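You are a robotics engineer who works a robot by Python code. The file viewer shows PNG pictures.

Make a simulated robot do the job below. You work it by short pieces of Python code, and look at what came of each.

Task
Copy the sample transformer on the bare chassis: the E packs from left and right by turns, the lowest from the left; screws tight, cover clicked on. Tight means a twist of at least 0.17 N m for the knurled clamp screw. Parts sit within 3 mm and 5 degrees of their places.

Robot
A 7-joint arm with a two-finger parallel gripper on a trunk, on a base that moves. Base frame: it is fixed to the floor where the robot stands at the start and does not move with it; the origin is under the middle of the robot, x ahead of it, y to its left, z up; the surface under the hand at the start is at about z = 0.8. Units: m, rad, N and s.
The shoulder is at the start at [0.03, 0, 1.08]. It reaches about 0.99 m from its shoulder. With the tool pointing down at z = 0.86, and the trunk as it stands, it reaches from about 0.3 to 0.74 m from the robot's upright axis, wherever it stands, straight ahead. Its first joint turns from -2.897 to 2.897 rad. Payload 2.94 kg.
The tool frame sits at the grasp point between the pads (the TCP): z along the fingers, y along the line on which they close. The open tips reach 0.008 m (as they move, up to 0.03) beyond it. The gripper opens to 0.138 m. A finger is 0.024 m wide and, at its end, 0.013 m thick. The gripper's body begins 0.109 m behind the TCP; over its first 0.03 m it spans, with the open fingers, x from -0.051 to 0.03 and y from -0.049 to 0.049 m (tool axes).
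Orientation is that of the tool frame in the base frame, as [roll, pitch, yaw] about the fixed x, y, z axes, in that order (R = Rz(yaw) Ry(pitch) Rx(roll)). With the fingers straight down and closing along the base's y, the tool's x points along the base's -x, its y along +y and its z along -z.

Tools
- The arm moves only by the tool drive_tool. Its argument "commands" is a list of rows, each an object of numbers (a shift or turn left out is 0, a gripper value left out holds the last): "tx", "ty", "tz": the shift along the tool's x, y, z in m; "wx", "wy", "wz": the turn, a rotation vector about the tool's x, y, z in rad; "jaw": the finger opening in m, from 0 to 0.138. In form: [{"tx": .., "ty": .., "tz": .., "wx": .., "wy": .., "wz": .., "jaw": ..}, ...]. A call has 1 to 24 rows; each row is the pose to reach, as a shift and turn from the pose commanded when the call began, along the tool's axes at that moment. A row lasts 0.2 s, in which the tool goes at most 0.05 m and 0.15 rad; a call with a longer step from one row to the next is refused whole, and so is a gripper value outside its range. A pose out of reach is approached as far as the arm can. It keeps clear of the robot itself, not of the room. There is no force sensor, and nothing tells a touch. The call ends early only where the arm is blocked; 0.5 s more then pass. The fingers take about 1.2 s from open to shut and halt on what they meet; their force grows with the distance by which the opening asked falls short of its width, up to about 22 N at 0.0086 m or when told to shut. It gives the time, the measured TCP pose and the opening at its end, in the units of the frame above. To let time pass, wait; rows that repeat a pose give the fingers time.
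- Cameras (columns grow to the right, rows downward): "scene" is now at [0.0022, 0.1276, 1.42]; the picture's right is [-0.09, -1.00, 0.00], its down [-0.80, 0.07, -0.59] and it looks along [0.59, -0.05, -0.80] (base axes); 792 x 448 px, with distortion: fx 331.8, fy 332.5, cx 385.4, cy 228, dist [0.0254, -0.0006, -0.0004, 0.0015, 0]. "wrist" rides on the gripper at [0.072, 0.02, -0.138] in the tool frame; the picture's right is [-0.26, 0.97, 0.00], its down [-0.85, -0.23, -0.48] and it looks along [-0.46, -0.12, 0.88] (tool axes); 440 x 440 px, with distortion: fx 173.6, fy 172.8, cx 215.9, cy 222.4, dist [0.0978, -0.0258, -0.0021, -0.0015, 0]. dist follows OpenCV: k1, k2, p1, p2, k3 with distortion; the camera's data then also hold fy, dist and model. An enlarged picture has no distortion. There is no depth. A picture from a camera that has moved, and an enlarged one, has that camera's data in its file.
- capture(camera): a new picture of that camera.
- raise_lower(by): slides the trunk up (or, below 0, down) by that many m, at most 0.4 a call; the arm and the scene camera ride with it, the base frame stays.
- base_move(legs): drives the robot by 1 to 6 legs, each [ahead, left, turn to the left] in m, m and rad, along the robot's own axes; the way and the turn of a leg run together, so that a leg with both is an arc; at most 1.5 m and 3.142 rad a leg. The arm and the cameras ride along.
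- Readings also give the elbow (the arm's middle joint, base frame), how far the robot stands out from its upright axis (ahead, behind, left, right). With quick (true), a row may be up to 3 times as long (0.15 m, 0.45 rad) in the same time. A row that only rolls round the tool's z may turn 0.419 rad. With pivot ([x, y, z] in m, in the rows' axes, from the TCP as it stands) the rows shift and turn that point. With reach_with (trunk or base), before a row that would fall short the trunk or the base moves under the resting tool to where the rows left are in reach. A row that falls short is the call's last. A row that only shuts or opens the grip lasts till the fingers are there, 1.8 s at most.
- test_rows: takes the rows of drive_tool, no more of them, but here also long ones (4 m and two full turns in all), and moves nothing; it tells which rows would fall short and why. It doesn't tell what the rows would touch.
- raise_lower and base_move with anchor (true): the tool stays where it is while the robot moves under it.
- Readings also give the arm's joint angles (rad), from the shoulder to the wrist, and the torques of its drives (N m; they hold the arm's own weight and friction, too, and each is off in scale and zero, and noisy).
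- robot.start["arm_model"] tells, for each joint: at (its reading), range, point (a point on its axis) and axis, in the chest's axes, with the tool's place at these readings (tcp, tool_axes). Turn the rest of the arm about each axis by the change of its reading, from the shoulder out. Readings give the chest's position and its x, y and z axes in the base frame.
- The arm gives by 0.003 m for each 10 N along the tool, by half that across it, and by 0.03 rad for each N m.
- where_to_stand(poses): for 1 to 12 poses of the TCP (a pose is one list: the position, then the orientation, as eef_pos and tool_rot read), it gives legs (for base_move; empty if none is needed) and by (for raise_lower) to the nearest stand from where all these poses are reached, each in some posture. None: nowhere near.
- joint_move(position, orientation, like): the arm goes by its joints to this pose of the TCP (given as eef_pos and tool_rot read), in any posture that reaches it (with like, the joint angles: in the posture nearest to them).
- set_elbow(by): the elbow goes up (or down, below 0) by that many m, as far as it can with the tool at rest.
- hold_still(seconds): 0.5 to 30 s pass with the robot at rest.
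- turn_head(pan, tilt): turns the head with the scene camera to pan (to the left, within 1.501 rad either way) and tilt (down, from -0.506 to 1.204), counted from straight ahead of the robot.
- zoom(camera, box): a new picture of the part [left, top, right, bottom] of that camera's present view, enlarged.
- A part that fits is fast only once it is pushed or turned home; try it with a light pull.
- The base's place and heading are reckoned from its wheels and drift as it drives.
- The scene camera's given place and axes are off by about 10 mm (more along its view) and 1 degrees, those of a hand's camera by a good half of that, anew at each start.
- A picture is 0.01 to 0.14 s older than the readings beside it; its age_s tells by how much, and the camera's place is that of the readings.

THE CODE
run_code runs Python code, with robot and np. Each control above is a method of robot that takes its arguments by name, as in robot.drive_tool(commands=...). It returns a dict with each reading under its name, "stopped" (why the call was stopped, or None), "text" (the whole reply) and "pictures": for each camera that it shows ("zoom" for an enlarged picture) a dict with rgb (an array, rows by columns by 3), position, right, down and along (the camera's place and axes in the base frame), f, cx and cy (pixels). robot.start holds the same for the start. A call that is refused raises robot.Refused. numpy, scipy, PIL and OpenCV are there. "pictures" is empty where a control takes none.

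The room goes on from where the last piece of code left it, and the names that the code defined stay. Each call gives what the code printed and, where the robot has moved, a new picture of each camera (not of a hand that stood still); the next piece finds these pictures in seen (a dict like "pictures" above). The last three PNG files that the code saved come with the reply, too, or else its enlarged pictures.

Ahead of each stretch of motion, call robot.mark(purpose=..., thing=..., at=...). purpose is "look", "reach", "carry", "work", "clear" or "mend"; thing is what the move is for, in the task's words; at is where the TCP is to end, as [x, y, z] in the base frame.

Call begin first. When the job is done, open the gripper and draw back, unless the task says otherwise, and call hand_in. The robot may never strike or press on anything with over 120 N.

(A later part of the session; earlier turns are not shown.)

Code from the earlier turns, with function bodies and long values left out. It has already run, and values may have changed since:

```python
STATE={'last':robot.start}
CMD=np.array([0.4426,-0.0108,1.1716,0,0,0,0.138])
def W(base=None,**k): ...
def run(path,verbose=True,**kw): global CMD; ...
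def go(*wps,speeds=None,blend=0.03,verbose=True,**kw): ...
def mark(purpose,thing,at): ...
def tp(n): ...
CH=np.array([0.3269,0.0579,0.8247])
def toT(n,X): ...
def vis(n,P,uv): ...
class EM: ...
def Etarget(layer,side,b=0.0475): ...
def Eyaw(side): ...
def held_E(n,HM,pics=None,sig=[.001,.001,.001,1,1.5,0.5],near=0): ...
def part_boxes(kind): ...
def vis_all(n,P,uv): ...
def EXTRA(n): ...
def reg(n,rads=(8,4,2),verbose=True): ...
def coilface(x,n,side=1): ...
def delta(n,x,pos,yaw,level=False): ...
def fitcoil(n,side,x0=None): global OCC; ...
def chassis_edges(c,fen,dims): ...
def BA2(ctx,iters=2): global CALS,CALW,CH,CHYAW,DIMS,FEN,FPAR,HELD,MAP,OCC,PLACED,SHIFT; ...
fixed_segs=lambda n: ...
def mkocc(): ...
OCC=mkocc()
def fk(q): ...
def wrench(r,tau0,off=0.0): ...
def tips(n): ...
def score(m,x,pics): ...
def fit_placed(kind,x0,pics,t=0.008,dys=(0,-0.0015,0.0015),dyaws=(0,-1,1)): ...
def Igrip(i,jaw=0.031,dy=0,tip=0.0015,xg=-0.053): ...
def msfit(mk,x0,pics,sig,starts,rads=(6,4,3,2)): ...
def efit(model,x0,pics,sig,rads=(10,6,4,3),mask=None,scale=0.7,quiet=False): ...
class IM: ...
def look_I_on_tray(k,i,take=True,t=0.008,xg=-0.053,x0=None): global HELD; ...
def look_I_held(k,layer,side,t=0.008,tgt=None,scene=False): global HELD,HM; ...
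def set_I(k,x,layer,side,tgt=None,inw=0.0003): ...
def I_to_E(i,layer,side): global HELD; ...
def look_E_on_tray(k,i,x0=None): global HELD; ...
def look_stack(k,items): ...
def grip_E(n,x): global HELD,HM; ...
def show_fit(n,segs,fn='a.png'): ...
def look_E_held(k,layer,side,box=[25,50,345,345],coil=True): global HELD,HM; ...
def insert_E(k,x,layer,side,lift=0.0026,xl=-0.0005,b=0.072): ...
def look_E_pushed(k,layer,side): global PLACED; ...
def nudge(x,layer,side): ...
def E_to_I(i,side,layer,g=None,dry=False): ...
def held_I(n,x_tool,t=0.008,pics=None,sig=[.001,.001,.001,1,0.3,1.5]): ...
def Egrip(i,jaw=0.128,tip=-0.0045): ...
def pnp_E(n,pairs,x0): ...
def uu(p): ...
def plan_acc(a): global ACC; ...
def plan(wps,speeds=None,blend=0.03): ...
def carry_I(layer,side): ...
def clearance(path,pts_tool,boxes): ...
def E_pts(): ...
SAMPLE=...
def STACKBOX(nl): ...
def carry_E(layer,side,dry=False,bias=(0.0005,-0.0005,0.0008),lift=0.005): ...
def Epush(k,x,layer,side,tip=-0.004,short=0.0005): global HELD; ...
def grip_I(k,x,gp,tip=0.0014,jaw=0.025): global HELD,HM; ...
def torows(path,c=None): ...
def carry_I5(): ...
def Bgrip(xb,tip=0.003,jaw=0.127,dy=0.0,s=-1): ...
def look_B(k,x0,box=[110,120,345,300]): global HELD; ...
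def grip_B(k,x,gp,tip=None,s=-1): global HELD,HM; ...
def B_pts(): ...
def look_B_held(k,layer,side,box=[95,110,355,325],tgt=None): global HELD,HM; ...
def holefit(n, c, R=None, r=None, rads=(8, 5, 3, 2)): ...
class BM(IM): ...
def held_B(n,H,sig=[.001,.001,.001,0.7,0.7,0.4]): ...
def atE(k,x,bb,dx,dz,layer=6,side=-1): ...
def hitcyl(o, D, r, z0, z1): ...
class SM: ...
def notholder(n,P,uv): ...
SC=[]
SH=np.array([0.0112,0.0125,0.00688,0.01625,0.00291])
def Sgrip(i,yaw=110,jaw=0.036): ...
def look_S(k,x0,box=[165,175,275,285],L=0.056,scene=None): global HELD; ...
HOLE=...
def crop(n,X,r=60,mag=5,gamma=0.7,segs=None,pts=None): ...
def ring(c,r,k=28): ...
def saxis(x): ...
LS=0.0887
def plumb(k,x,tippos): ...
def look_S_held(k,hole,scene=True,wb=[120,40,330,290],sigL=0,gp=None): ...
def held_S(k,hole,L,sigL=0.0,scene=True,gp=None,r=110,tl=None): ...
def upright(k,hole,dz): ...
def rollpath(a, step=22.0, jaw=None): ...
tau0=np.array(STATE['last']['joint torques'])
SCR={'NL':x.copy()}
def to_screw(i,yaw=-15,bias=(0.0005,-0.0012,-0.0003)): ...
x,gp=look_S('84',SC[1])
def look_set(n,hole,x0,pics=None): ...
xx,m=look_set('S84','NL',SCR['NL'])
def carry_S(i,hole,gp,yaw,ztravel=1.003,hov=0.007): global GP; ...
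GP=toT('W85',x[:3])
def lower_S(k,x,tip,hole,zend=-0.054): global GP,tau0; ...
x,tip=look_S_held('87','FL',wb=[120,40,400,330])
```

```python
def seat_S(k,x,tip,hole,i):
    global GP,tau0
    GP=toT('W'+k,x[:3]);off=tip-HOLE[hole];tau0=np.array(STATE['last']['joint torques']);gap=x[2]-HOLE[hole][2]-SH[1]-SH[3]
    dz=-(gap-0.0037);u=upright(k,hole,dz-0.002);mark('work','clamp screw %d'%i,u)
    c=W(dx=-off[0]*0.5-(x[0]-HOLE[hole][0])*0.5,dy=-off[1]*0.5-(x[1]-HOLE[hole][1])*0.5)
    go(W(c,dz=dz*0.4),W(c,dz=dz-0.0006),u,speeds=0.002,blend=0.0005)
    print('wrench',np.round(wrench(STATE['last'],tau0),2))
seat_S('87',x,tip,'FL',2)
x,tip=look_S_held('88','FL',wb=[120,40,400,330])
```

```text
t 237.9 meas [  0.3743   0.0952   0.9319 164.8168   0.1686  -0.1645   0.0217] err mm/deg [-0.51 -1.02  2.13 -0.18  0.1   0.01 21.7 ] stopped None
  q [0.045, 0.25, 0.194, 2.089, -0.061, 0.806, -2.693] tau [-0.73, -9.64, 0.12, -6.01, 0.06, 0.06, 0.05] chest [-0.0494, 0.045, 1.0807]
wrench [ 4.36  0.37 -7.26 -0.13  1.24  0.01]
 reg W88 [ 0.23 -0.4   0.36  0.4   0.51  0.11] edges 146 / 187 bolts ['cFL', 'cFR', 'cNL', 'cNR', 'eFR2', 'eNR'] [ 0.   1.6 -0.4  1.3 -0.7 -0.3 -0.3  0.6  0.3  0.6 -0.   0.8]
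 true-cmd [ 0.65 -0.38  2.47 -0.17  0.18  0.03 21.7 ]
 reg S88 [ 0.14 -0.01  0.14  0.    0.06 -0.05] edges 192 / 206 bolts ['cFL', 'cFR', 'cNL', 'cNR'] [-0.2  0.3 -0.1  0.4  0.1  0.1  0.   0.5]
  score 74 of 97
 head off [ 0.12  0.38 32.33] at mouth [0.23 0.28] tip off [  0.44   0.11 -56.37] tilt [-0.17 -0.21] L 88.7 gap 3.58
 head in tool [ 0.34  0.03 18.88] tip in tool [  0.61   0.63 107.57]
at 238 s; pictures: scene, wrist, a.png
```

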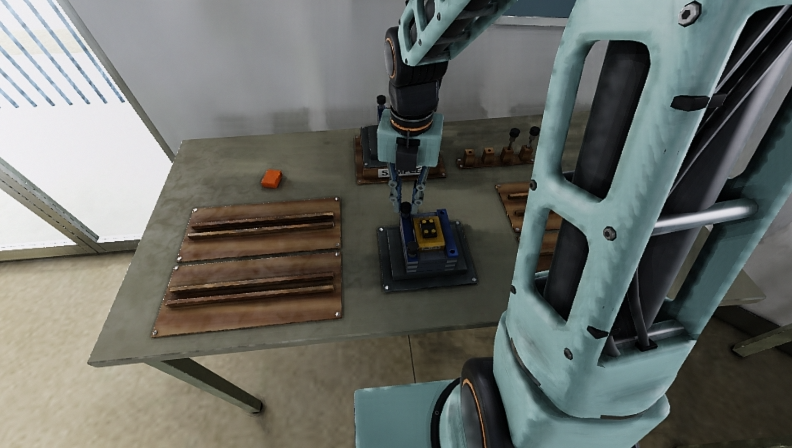

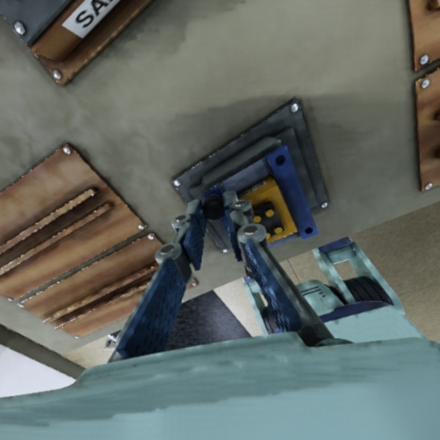

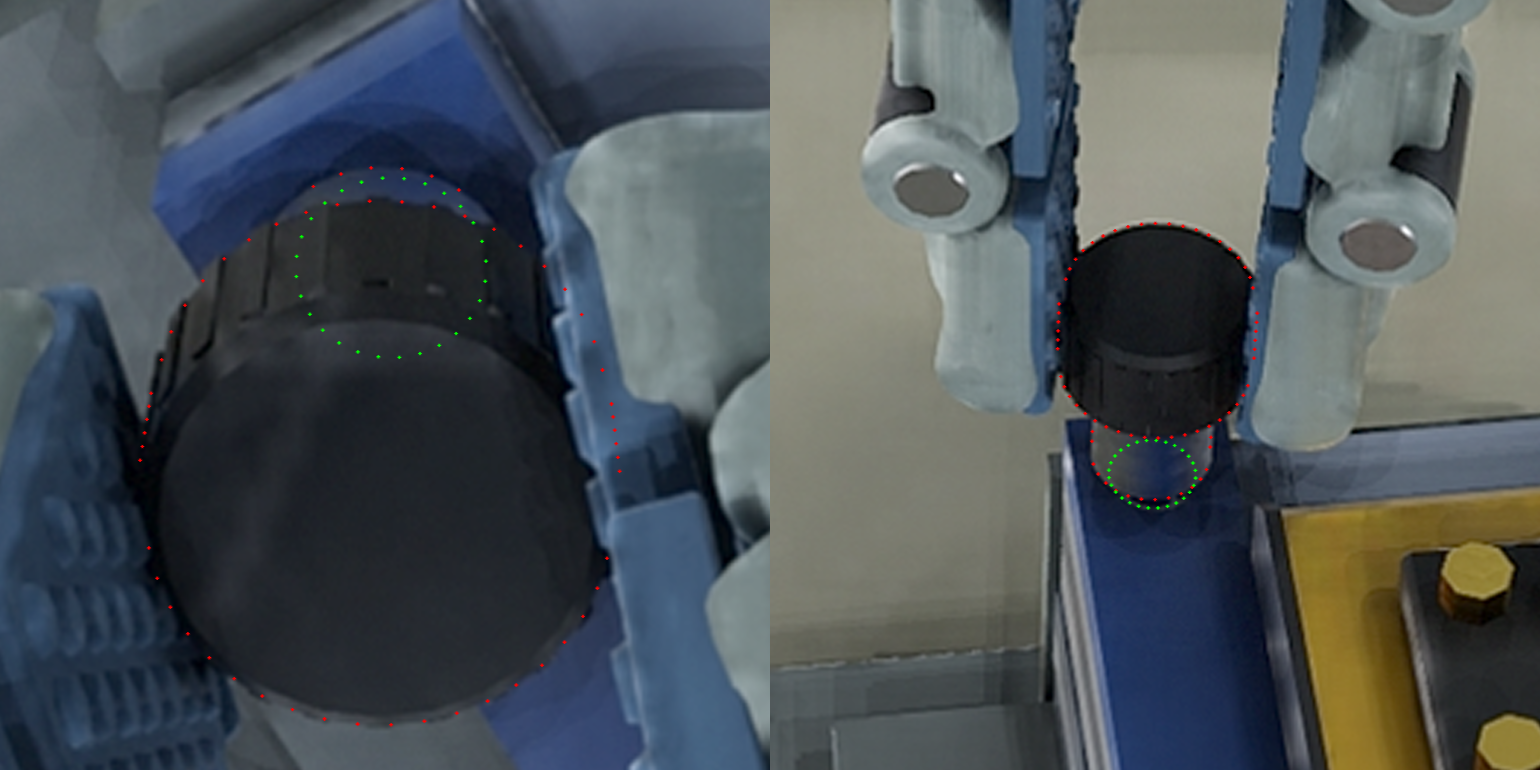

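```python
def stroke(a):
    p=rollpath(a);txt=robot.test_rows(commands=torows(p))['text']
    if 'every row' not in txt: print(txt);raise RuntimeError('range')
    return run(p)
tau0=np.array(STATE['last']['joint torques']);GP=toT('W88',x[:3])
stroke(-316);print('wrench',np.round(wrench(STATE['last'],tau0),2))
x,tip=look_S_held('89','FL',wb=[100,40,360,330])
```

```text
t 241.6 meas [   0.3748    0.0954    0.9302 -151.5242   -0.0486   -0.2219    0.0217] err mm/deg [-0.01 -0.82  0.43 -0.52 -0.11 -0.05 21.7 ] stopped None
  q [-0.815, 0.328, -0.784, 2.091, 0.309, 0.833, 2.492] tau [-1.67, -9.45, -1.22, -6.0, 0.47, 0.28, 0.09] chest [-0.0484, 0.0435, 1.0792]
wrench [ 0.36 -0.24  0.18  0.57  0.24 -0.04]
 reg W89 [ 0.2  -0.56  0.38 -0.22  0.88  0.54] edges 77 / 96 bolts ['cFL', 'cFR', 'eFR2', 'eNR', 'eNR2', 'i8'] [-1.   1.  -0.5  0.5  0.3  0.7 -0.3  0.5 -0.1 -0.1 -0.1  0.4]
 true-cmd [ 0.53 -0.79  1.4  -0.48 -0.11 -0.03 21.7 ]
 reg S89 [ 0.41 -0.5  -0.31 -0.74 -0.   -0.03] edges 146 / 170 bolts ['cFL', 'cNL'] [-3.3  0.2 -3.   0.6]
  score 45 of 82
 head off [-0.02  0.07 31.37] at mouth [0.14 0.04] tip off [  0.42   0.   -57.33] tilt [-0.04 -0.28] L 88.7 gap 2.62
 head in tool [ 0.29  0.06 18.77] tip in tool [  0.39   0.12 107.47]
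at 242 s; pictures: scene, wrist, a.png
```

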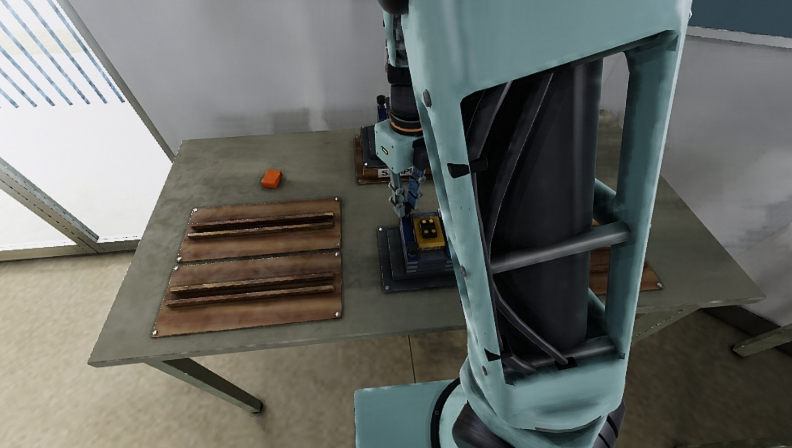

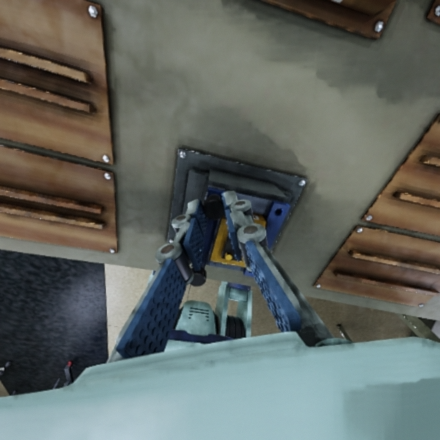

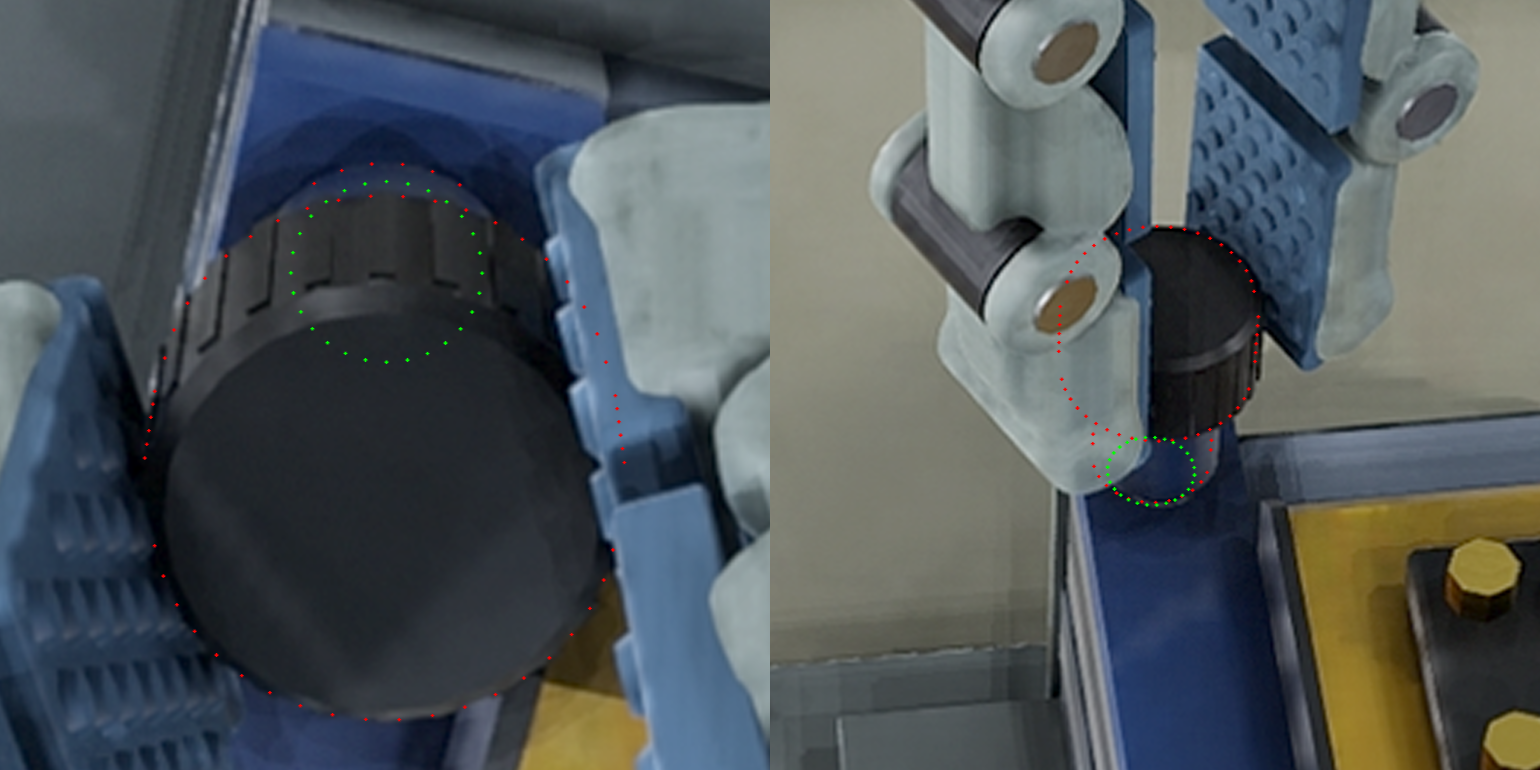

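```python
SCR['FL']=x.copy()
p,g,txt=to_screw(2,bias=(0.0007,-0.0016,0.0));assert 'every row' in txt
mark('clear','clamp screw 2',W(dz=0.028));run([W(jaw=0.034)],verbose=False)
mark('reach','clamp screw 3',g);run(p)
x,gp=look_S('90',SC[2])
```

```text
21 every row is in reach
t 246.8 meas [  0.5994  -0.2029   0.9148 -15.1603   0.1883   0.1271   0.0338] err mm/deg [ 0.87 -1.15 -0.19 -0.16  0.19  0.13 -0.2 ] stopped None
  q [0.283, 1.0, -0.237, 0.853, 0.208, 1.309, -0.202] tau [-0.81, -24.23, -1.49, -8.45, 0.06, -0.02, 0.09] chest [-0.0484, 0.0438, 1.0792]
 reg W90 [0. 0. 0. 0. 0. 0.] edges 0 / 0 bolts [] []
 true-cmd [ 0.89 -0.36 -0.14 -0.18  0.14  0.09 -0.2 ]
  score 43 of 66
 head top in tool mm [-1.01 -1.2  18.07] depth 11.31 vs map [ 0.82 -0.14  0.17] tilt [0.5  0.32]
at 247 s; pictures: scene, wrist, a.png
```

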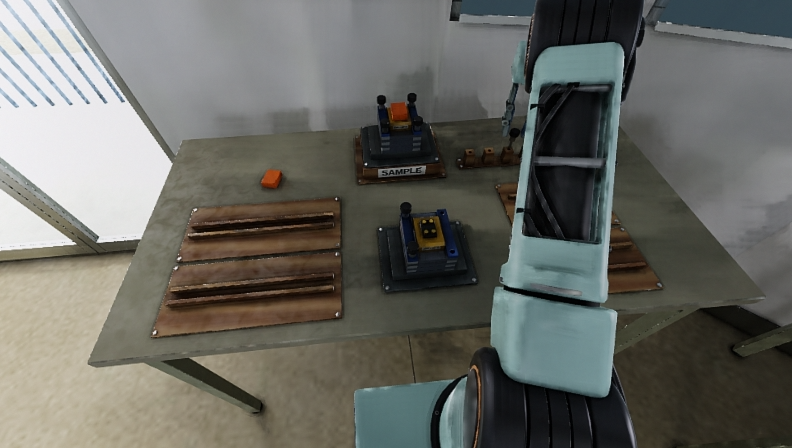

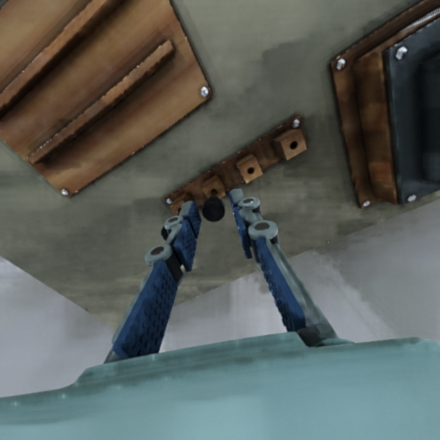

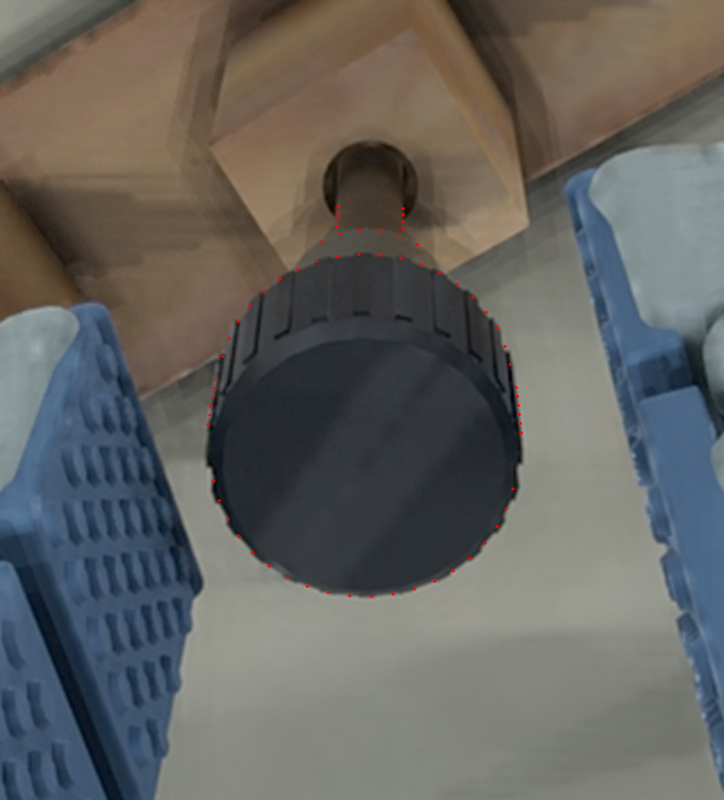

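```python
def centre_on(k,gp,jaw=0.028,tol=0.0007):
    T,R=tp('W'+k)
    if np.hypot(gp[0],gp[1])<tol: return gp
    d=R@np.array([gp[0],gp[1],0]);run([W(dx=d[0],dy=d[1],jaw=jaw)],verbose=False);return np.array([0,0,gp[2]])
gp=centre_on('90',gp)
HOLE['NR']=CH+[-0.0475+0.0002,-0.038-0.0001,0.056];HOLE['FR']=CH+[0.0475+0.0002,-0.038-0.0002,0.056]
if carry_S(2,'NR',gp,135,ztravel=1.006):
    x,tip=look_S_held('91','NR',wb=[40,40,340,330])
```

```text
t 248.2 meas [  0.5984  -0.2027   0.914  -15.1603   0.1883   0.1271   0.0222] err mm/deg [-0.78  0.47 -0.99 -0.16  0.19  0.13 22.2 ] stopped None
  q [0.284, 1.004, -0.236, 0.846, 0.208, 1.312, -0.204] tau [-0.45, -23.99, -1.36, -8.75, 0.07, 0.08, 0.04] chest [-0.0483, 0.0437, 1.0792]
24 every row is in reach
(np.float64(0.0191), 20.666666666666668, 6)
t 254.3 meas [  0.2813   0.0213   0.993  134.7362  -0.2259   0.1466   0.0222] err mm/deg [ 0.38  1.76 -1.8  -0.26 -0.23  0.15 22.2 ] stopped None
  q [-0.529, -0.126, -0.569, 2.295, -0.087, 0.956, -2.339] tau [-0.17, -5.57, 0.46, -8.01, 0.08, 0.02, 0.09] chest [-0.0482, 0.0438, 1.0792]
 reg W91 [-1.13 -0.79  0.61 -0.19  0.51 -0.01] edges 57 / 75 bolts ['cFR', 'cNR', 'eFR', 'eFR2', 'eNR', 'i8'] [ 0.5  0.   0.5 -0.3 -0.5  0.1  1.  -0.1  0.7  0.3  0.   0.4]
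 true-cmd [-0.04  0.45 -0.25 -0.26 -0.24  0.12 22.2 ]
 reg S91 [ 0.14  0.02  0.07 -0.03 -0.01 -0.01] edges 187 / 210 bolts ['cFL', 'cNL', 'cNR'] [-0.2  0.  -0.   0.3 -0.2  0.3]
  score 140 of 203
 head off [-0.42  0.63 94.72] at mouth [ 0.06 -1.49] tip off [ 0.03 -1.36  6.04] tilt [-1.28 -0.29] L 88.7 gap 65.97
 head in tool [-0.42  0.06 18.8 ] tip in tool [  1.17   0.74 107.49]
at 254 s; pictures: scene, wrist, a.png
```

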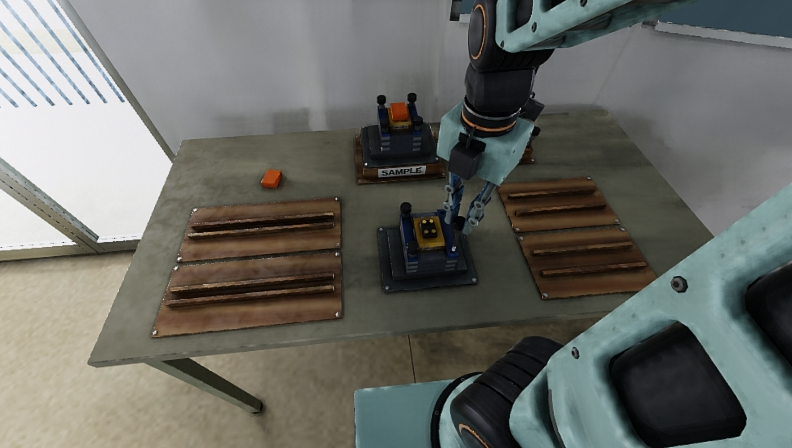

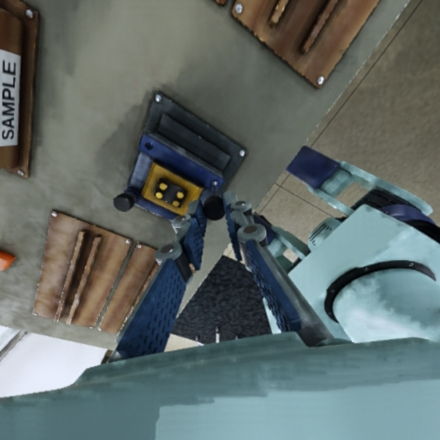

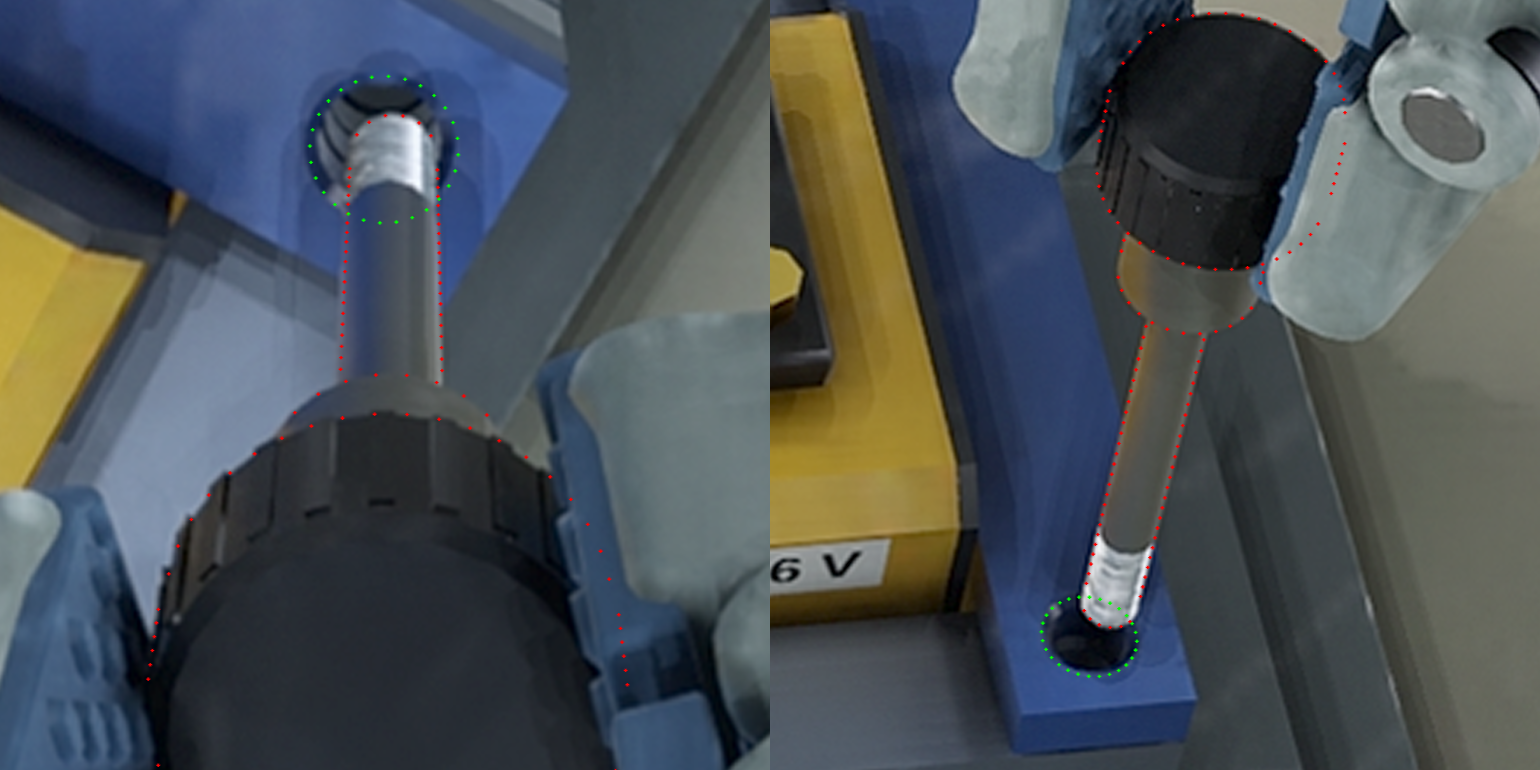

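```python
GP=toT('W91',x[:3]);go(plumb('91',x,HOLE['NR']+[0,0,0.0022]),speeds=0.003)
x,tip=look_S_held('92','NR',wb=[40,40,340,330])
```

```text
t 255.1 meas [  0.2813   0.0174   0.9892 135.0722   1.401    0.383    0.0222] err mm/deg [-0.13 -1.09 -1.78  0.07  0.12  0.09 22.2 ] stopped None
  q [-0.522, -0.112, -0.593, 2.295, -0.047, 0.948, -2.398] tau [-0.28, -5.38, 0.62, -7.67, 0.0, -0.02, 0.1] chest [-0.0483, 0.0438, 1.0792]
 reg W92 [-0.77 -0.45  1.12  0.55  0.14  0.24] edges 101 / 113 bolts ['cFR', 'cNR', 'eFR', 'eFR2', 'eNR', 'eFL2', 'eNL', 'i8'] [ 0.1  0.4  0.2 -0.  -1.   0.1  0.8  0.1  0.3  0.1 -0.   0.   0.3  0.3 -0.1  0.8]
 true-cmd [ 0.24  0.21  0.02  0.08  0.17  0.04 22.2 ]
 reg S92 [ 0.12  0.03  0.09  0.   -0.02 -0.03] edges 191 / 213 bolts ['cFL', 'cNL', 'cNR'] [-0.3 -0.   0.   0.3 -0.2  0.3]
  score 128 of 206
 head off [ 0.33  0.04 90.98] at mouth [0.52 0.75] tip off [0.52 0.74 2.29] tilt [ 0.45 -0.12] L 88.7 gap 62.23
 head in tool [-0.51 -0.06 18.99] tip in tool [  1.07   0.55 107.67]
at 255 s; pictures: scene, wrist, a.png
```

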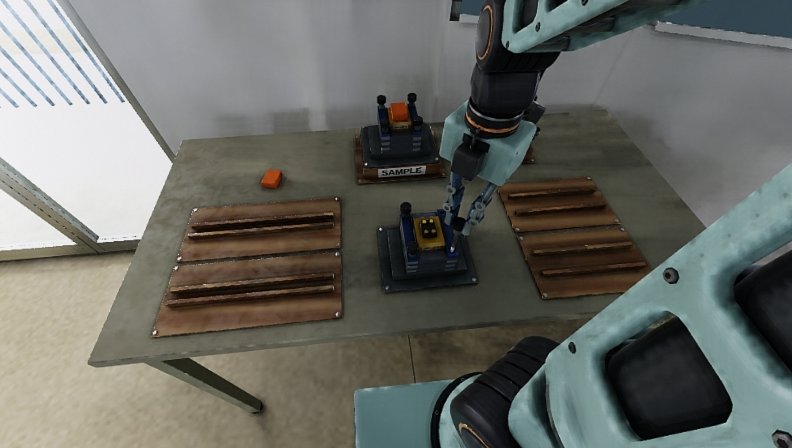

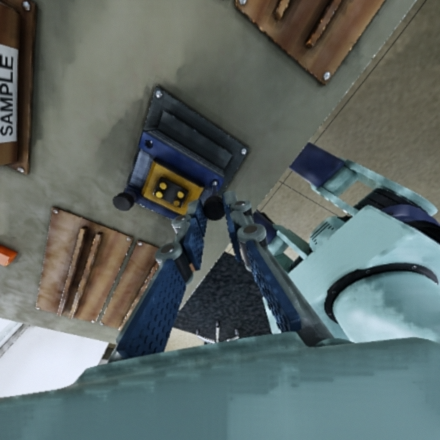

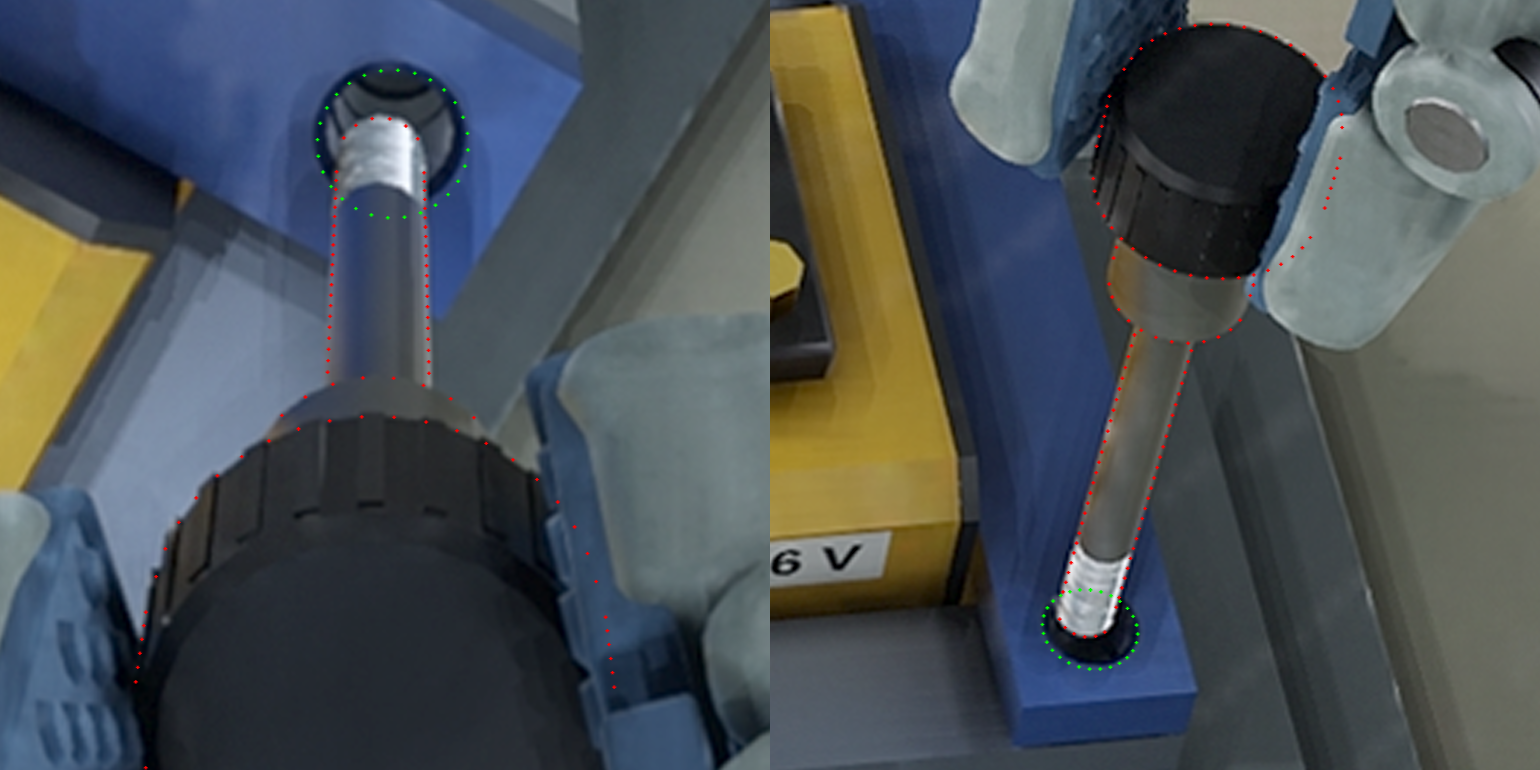

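```python
t_=tip.copy();t_[:2]=HOLE['NR'][:2]+(tip-HOLE['NR'])[:2]*0.7
lower_S('92',x,t_,'NR')
x,tip=look_S_held('93','NR',wb=[40,40,340,330])
```

```text
t 257.4 meas [  0.2809   0.0176   0.9342 135.0149   1.4013   0.3816   0.0222] err mm/deg [-0.17 -0.37 -0.49  0.01  0.12  0.09 22.2 ] stopped None
  q [-0.504, 0.019, -0.618, 2.375, 0.051, 0.759, -2.508] tau [-0.68, -6.92, 0.06, -6.88, 0.0, -0.03, 0.1] chest [-0.0484, 0.0437, 1.0792]
wrench [-7.04  0.55  3.19 -0.17 -1.93 -0.05]
 reg W93 [-0.13 -0.38 -0.12 -0.37  0.44 -0.24] edges 99 / 101 bolts ['cFR', 'cNR', 'eFR2', 'eNR'] [ 0.2  0.7  0.   0.2  0.6 -0.1  0.1 -0.2]
 true-cmd [ 0.27 -0.38  0.42  0.02  0.12  0.05 22.2 ]
 reg S93 [ 0.23 -0.01  0.    0.13 -0.02  0.05] edges 173 / 188 bolts ['cFL', 'cFR', 'cNL', 'cNR'] [-0.2  0.  -0.5  0.4 -0.1  0.4 -0.1  0.4]
  score 64 of 98
 head off [-0.05 -0.95 34.92] at mouth [ 0.15 -0.83] tip off [  0.47  -0.64 -53.78] tilt [ 0.2  -0.33] L 88.7 gap 6.17
 head in tool [-0.63 -0.12 19.17] tip in tool [  1.42   0.46 107.84]
at 257 s; pictures: scene, wrist, a.png
```

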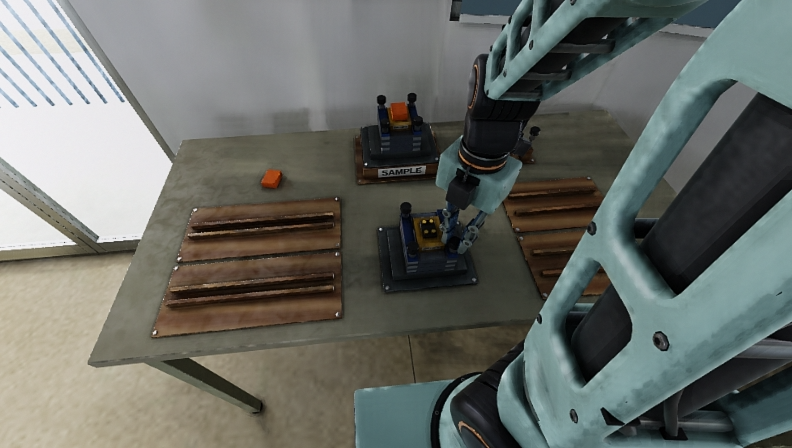

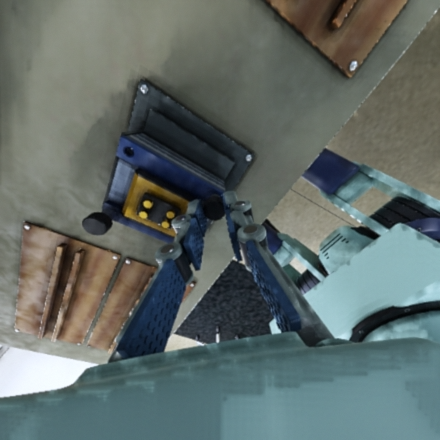

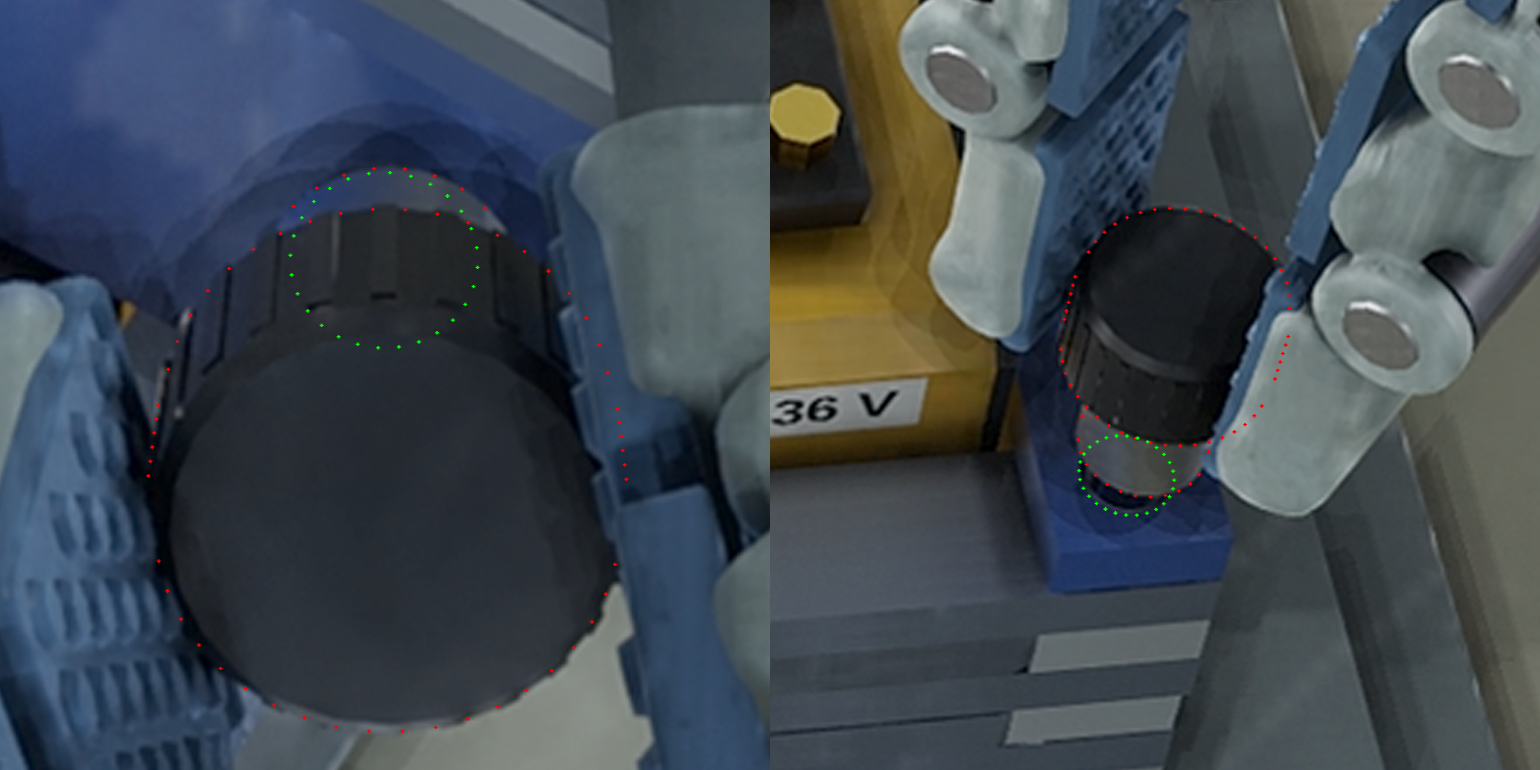

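```python
seat_S('93',x,tip,'NR',3)
x,tip=look_S_held('94','NR',wb=[40,40,340,330])
```

```text
t 258.2 meas [  0.2818   0.0185   0.9314 135.1374  -0.1049  -0.0573   0.0222] err mm/deg [ 0.79 -0.89  1.18  0.14  0.01 -0.01 22.2 ] stopped None
  q [-0.52, 0.019, -0.604, 2.388, 0.014, 0.738, -2.454] tau [-1.32, -5.72, 0.81, -6.1, 0.46, -0.23, 0.06] chest [-0.0488, 0.0435, 1.0794]
wrench [ 2.28  1.96 -5.72  0.17  0.35  0.04]
 reg W94 [-0.34 -0.11  0.19  0.5   0.13  0.05] edges 95 / 95 bolts ['cFR', 'cNR', 'eFR2', 'eNR'] [ 0.   0.6 -0.1  0.1  0.   0.2  0.   0.3]
 true-cmd [ 0.1   0.1   2.46  0.14  0.07  0.   22.2 ]
 reg S94 [ 0.14  0.07  0.09  0.16  0.03 -0.14] edges 171 / 194 bolts ['cFL', 'cFR', 'cNL', 'cNR'] [-0.3 -0.   0.   0.4 -0.   0.2  0.   0.5]
  score 70 of 97
 head off [-0.17  0.4  32.22] at mouth [-0.09  0.14] tip off [  0.05  -0.3  -56.48] tilt [-0.45 -0.14] L 88.7 gap 3.47
 head in tool [-0.6  -0.06 19.43] tip in tool [ -0.05   0.28 108.12]
at 258 s; pictures: scene, wrist, a.png
```

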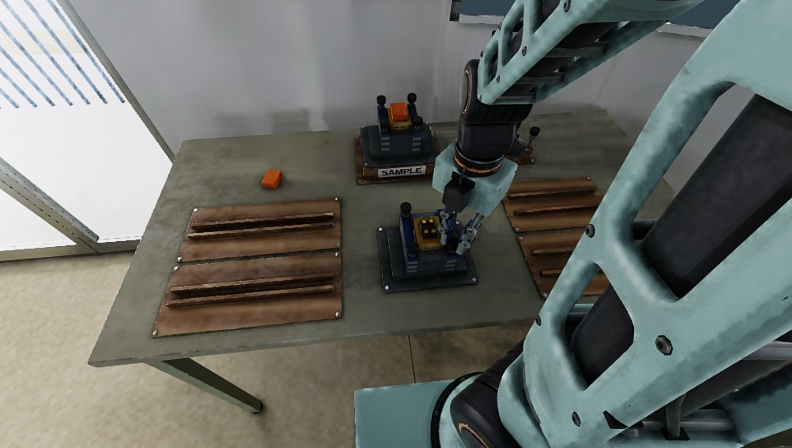

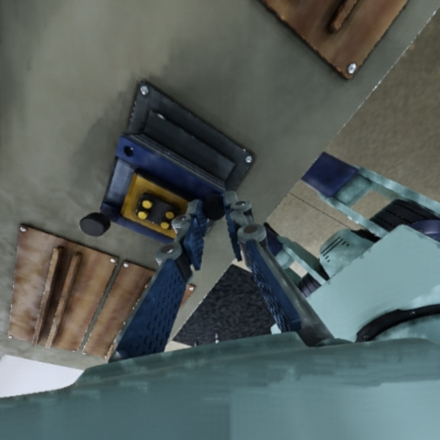

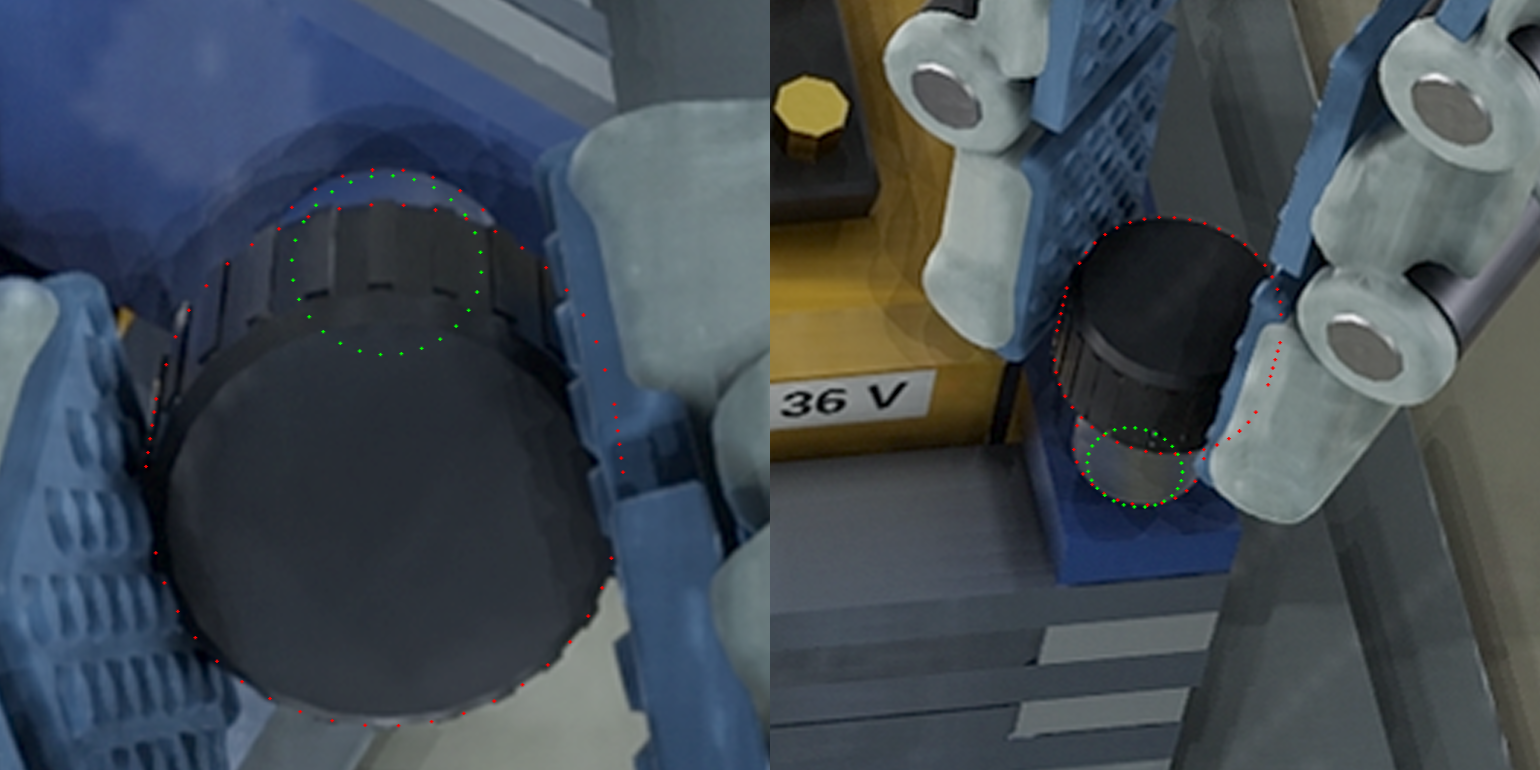

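```python
tau0=np.array(STATE['last']['joint torques']);GP=toT('W94',x[:3])
stroke(-290);print('wrench',np.round(wrench(STATE['last'],tau0),2))
x,tip=look_S_held('95','NR',wb=[100,0,360,330])
```

```text
t 261.6 meas [   0.2808    0.0186    0.9316 -155.0764    0.0345    0.1424    0.0222] err mm/deg [-0.21 -0.79  1.38 -0.08  0.15  0.19 22.2 ] stopped None
  q [-0.504, 0.024, -0.593, 2.384, 0.023, 0.74, 2.601] tau [0.19, -5.33, -0.87, -6.56, -0.3, -0.03, 0.03] chest [-0.0484, 0.044, 1.0792]
wrench [ 1.45 -5.52  0.92  0.43  0.71  0.03]
 reg W95 [ 0.2   0.16 -0.24  0.24  0.39  0.04] edges 142 / 145 bolts ['cFR', 'cNL', 'i8'] [-0.6  0.7  2.4  2.4 -0.4  0. ]
 true-cmd [ 0.13  0.44  1.59 -0.08  0.23  0.23 22.2 ]
 reg S95 [ 0.13  0.02  0.09 -0.02 -0.    0.08] edges 177 / 191 bolts ['cFL', 'cNL', 'cNR'] [-0.3 -0.   0.   0.3 -0.1  0.4]
  score 58 of 79
 head off [-0.24  0.21 31.67] at mouth [-0.16  0.24] tip off [ -0.01   0.3  -57.03] tilt [ 0.06 -0.15] L 88.7 gap 2.92
 head in tool [-0.42 -0.06 19.1 ] tip in tool [  0.02   0.23 107.8 ]
at 262 s; pictures: scene, wrist, a.png
```

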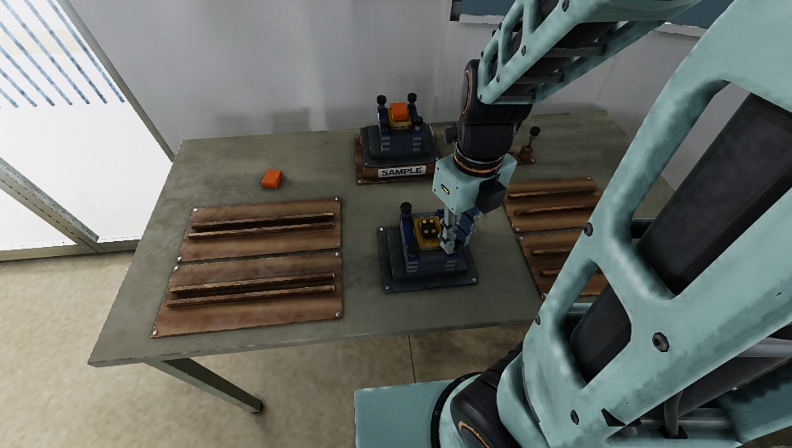

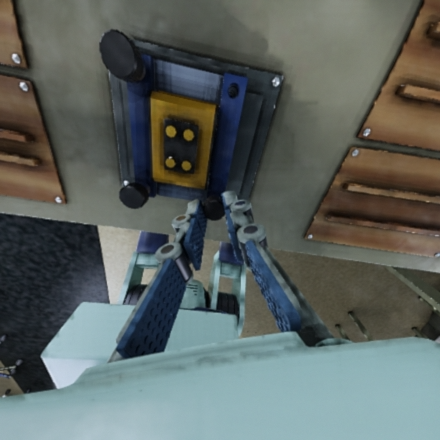

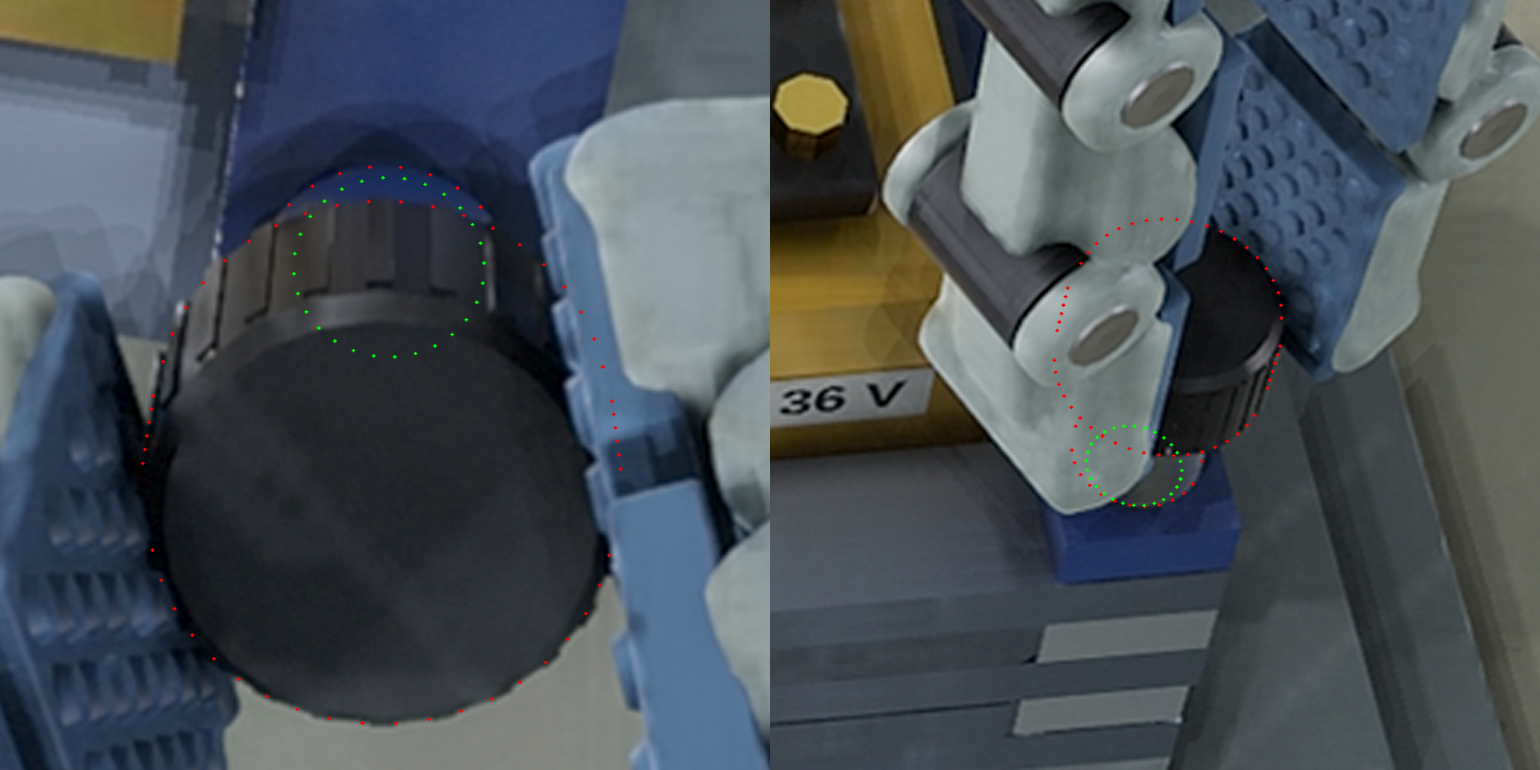

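```python
SCR['NR']=x.copy()
p,g,txt=to_screw(3,yaw=-20,bias=(0.0002,-0.0008,0.0));assert 'every row' in txt
t2=robot.test_rows(commands=torows(np.array([p[5],p[10],p[15],g,W(g,dz=0.025),W(g,dz=0.05),W(g,dz=0.06,dx=-0.015,dy=0.01)])))['text'];print(t2)
if 'every row' in t2:
    mark('clear','clamp screw 3',W(dz=0.028));run([W(jaw=0.034)],verbose=False)
    mark('reach','clamp screw 4',g);run(p)
    x,gp=look_S('96',SC[3])
```

```text
21 every row is in reach
every row is in reach
t 266.8 meas [  0.6001  -0.2523   0.9138 -20.2594  -0.2469   0.0911   0.0335] err mm/deg [ 1.11  0.22 -1.31 -0.26 -0.25  0.09 -0.5 ] stopped None
  q [0.379, 1.103, -0.208, 0.651, 0.183, 1.4, -0.154] tau [-0.85, -25.33, -1.2, -8.54, 0.09, -0.02, 0.1] chest [-0.0484, 0.0437, 1.0792]
 reg W96 [-0.47 -0.75  0.11 -0.25  0.16  0.  ] edges 0 / 0 bolts ['k3'] [-1.1  0.1]
 true-cmd [ 0.76 -0.02 -0.31 -0.19 -0.25  0.09 -0.5 ]
  score 46 of 66
 head top in tool mm [ 0.21 -0.84 17.34] depth 12.04 vs map [ 0.05 -0.01  0.74] tilt [0.3  0.46]
at 267 s; pictures: scene, wrist, a.png
```

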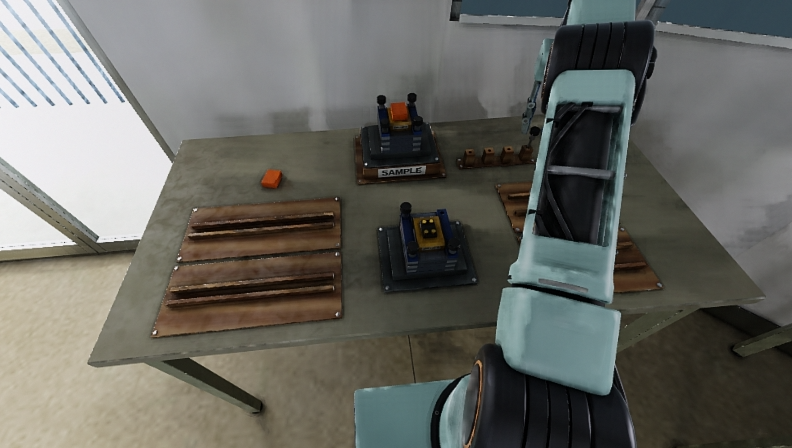

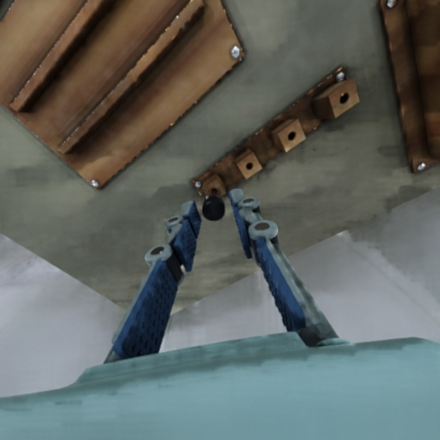

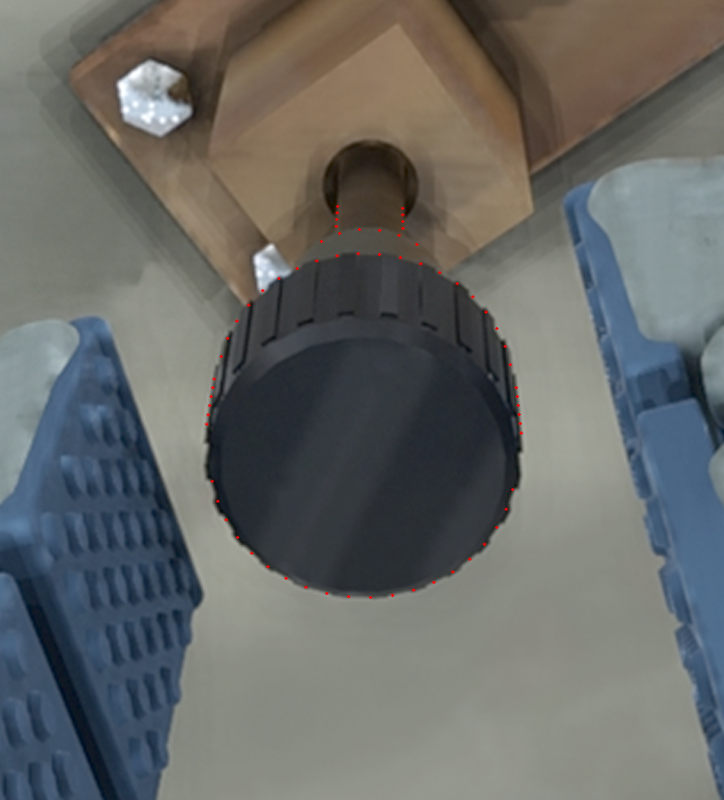

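```python
if carry_S(3,'FR',gp,137,ztravel=1.003):
    x,tip=look_S_held('97','FR',wb=[100,40,400,330])
```

```text
t 267.5 meas [  0.6001  -0.2524   0.9138 -20.2594  -0.1394   0.0514   0.0218] err mm/deg [ 1.11  0.12 -1.31 -0.26 -0.14  0.05 21.8 ] stopped None
  q [0.379, 1.103, -0.208, 0.651, 0.183, 1.4, -0.154] tau [-0.53, -24.92, -1.03, -8.86, 0.06, 0.1, 0.06] chest [-0.0483, 0.0438, 1.0792]
25 every row is in reach
(np.float64(0.0185), 21.666666666666668, 6)
t 273.4 meas [  0.3761   0.0178   0.9932 136.9137   0.0508   0.1879   0.0001] err mm/deg [ 0.18 -1.64 -0.87 -0.09  0.05  0.19  0.1 ] stopped None
  q [0.377, 0.154, 0.339, 2.012, -0.058, 0.988, -2.4] tau [-1.08, -11.65, 0.64, -8.04, 0.01, 0.16, 0.08] chest [-0.0482, 0.0436, 1.0792]
Traceback (most recent call last):
  File "code157", line 1, in <module>
    if carry_S(3,'FR',gp,137,ztravel=1.003):
       ~~~~~~~^^^^^^^^^^^^^^^^^^^^^^^^^^^^^
  File "code145", line 15, in carry_S
    if STATE['last']['gripper_width']<0.018: raise RuntimeError('lost')
                                             ^^^^^^^^^^^^^^^^^^^^^^^^^^
RuntimeError: lost
at 273 s; pictures: scene, wrist
```

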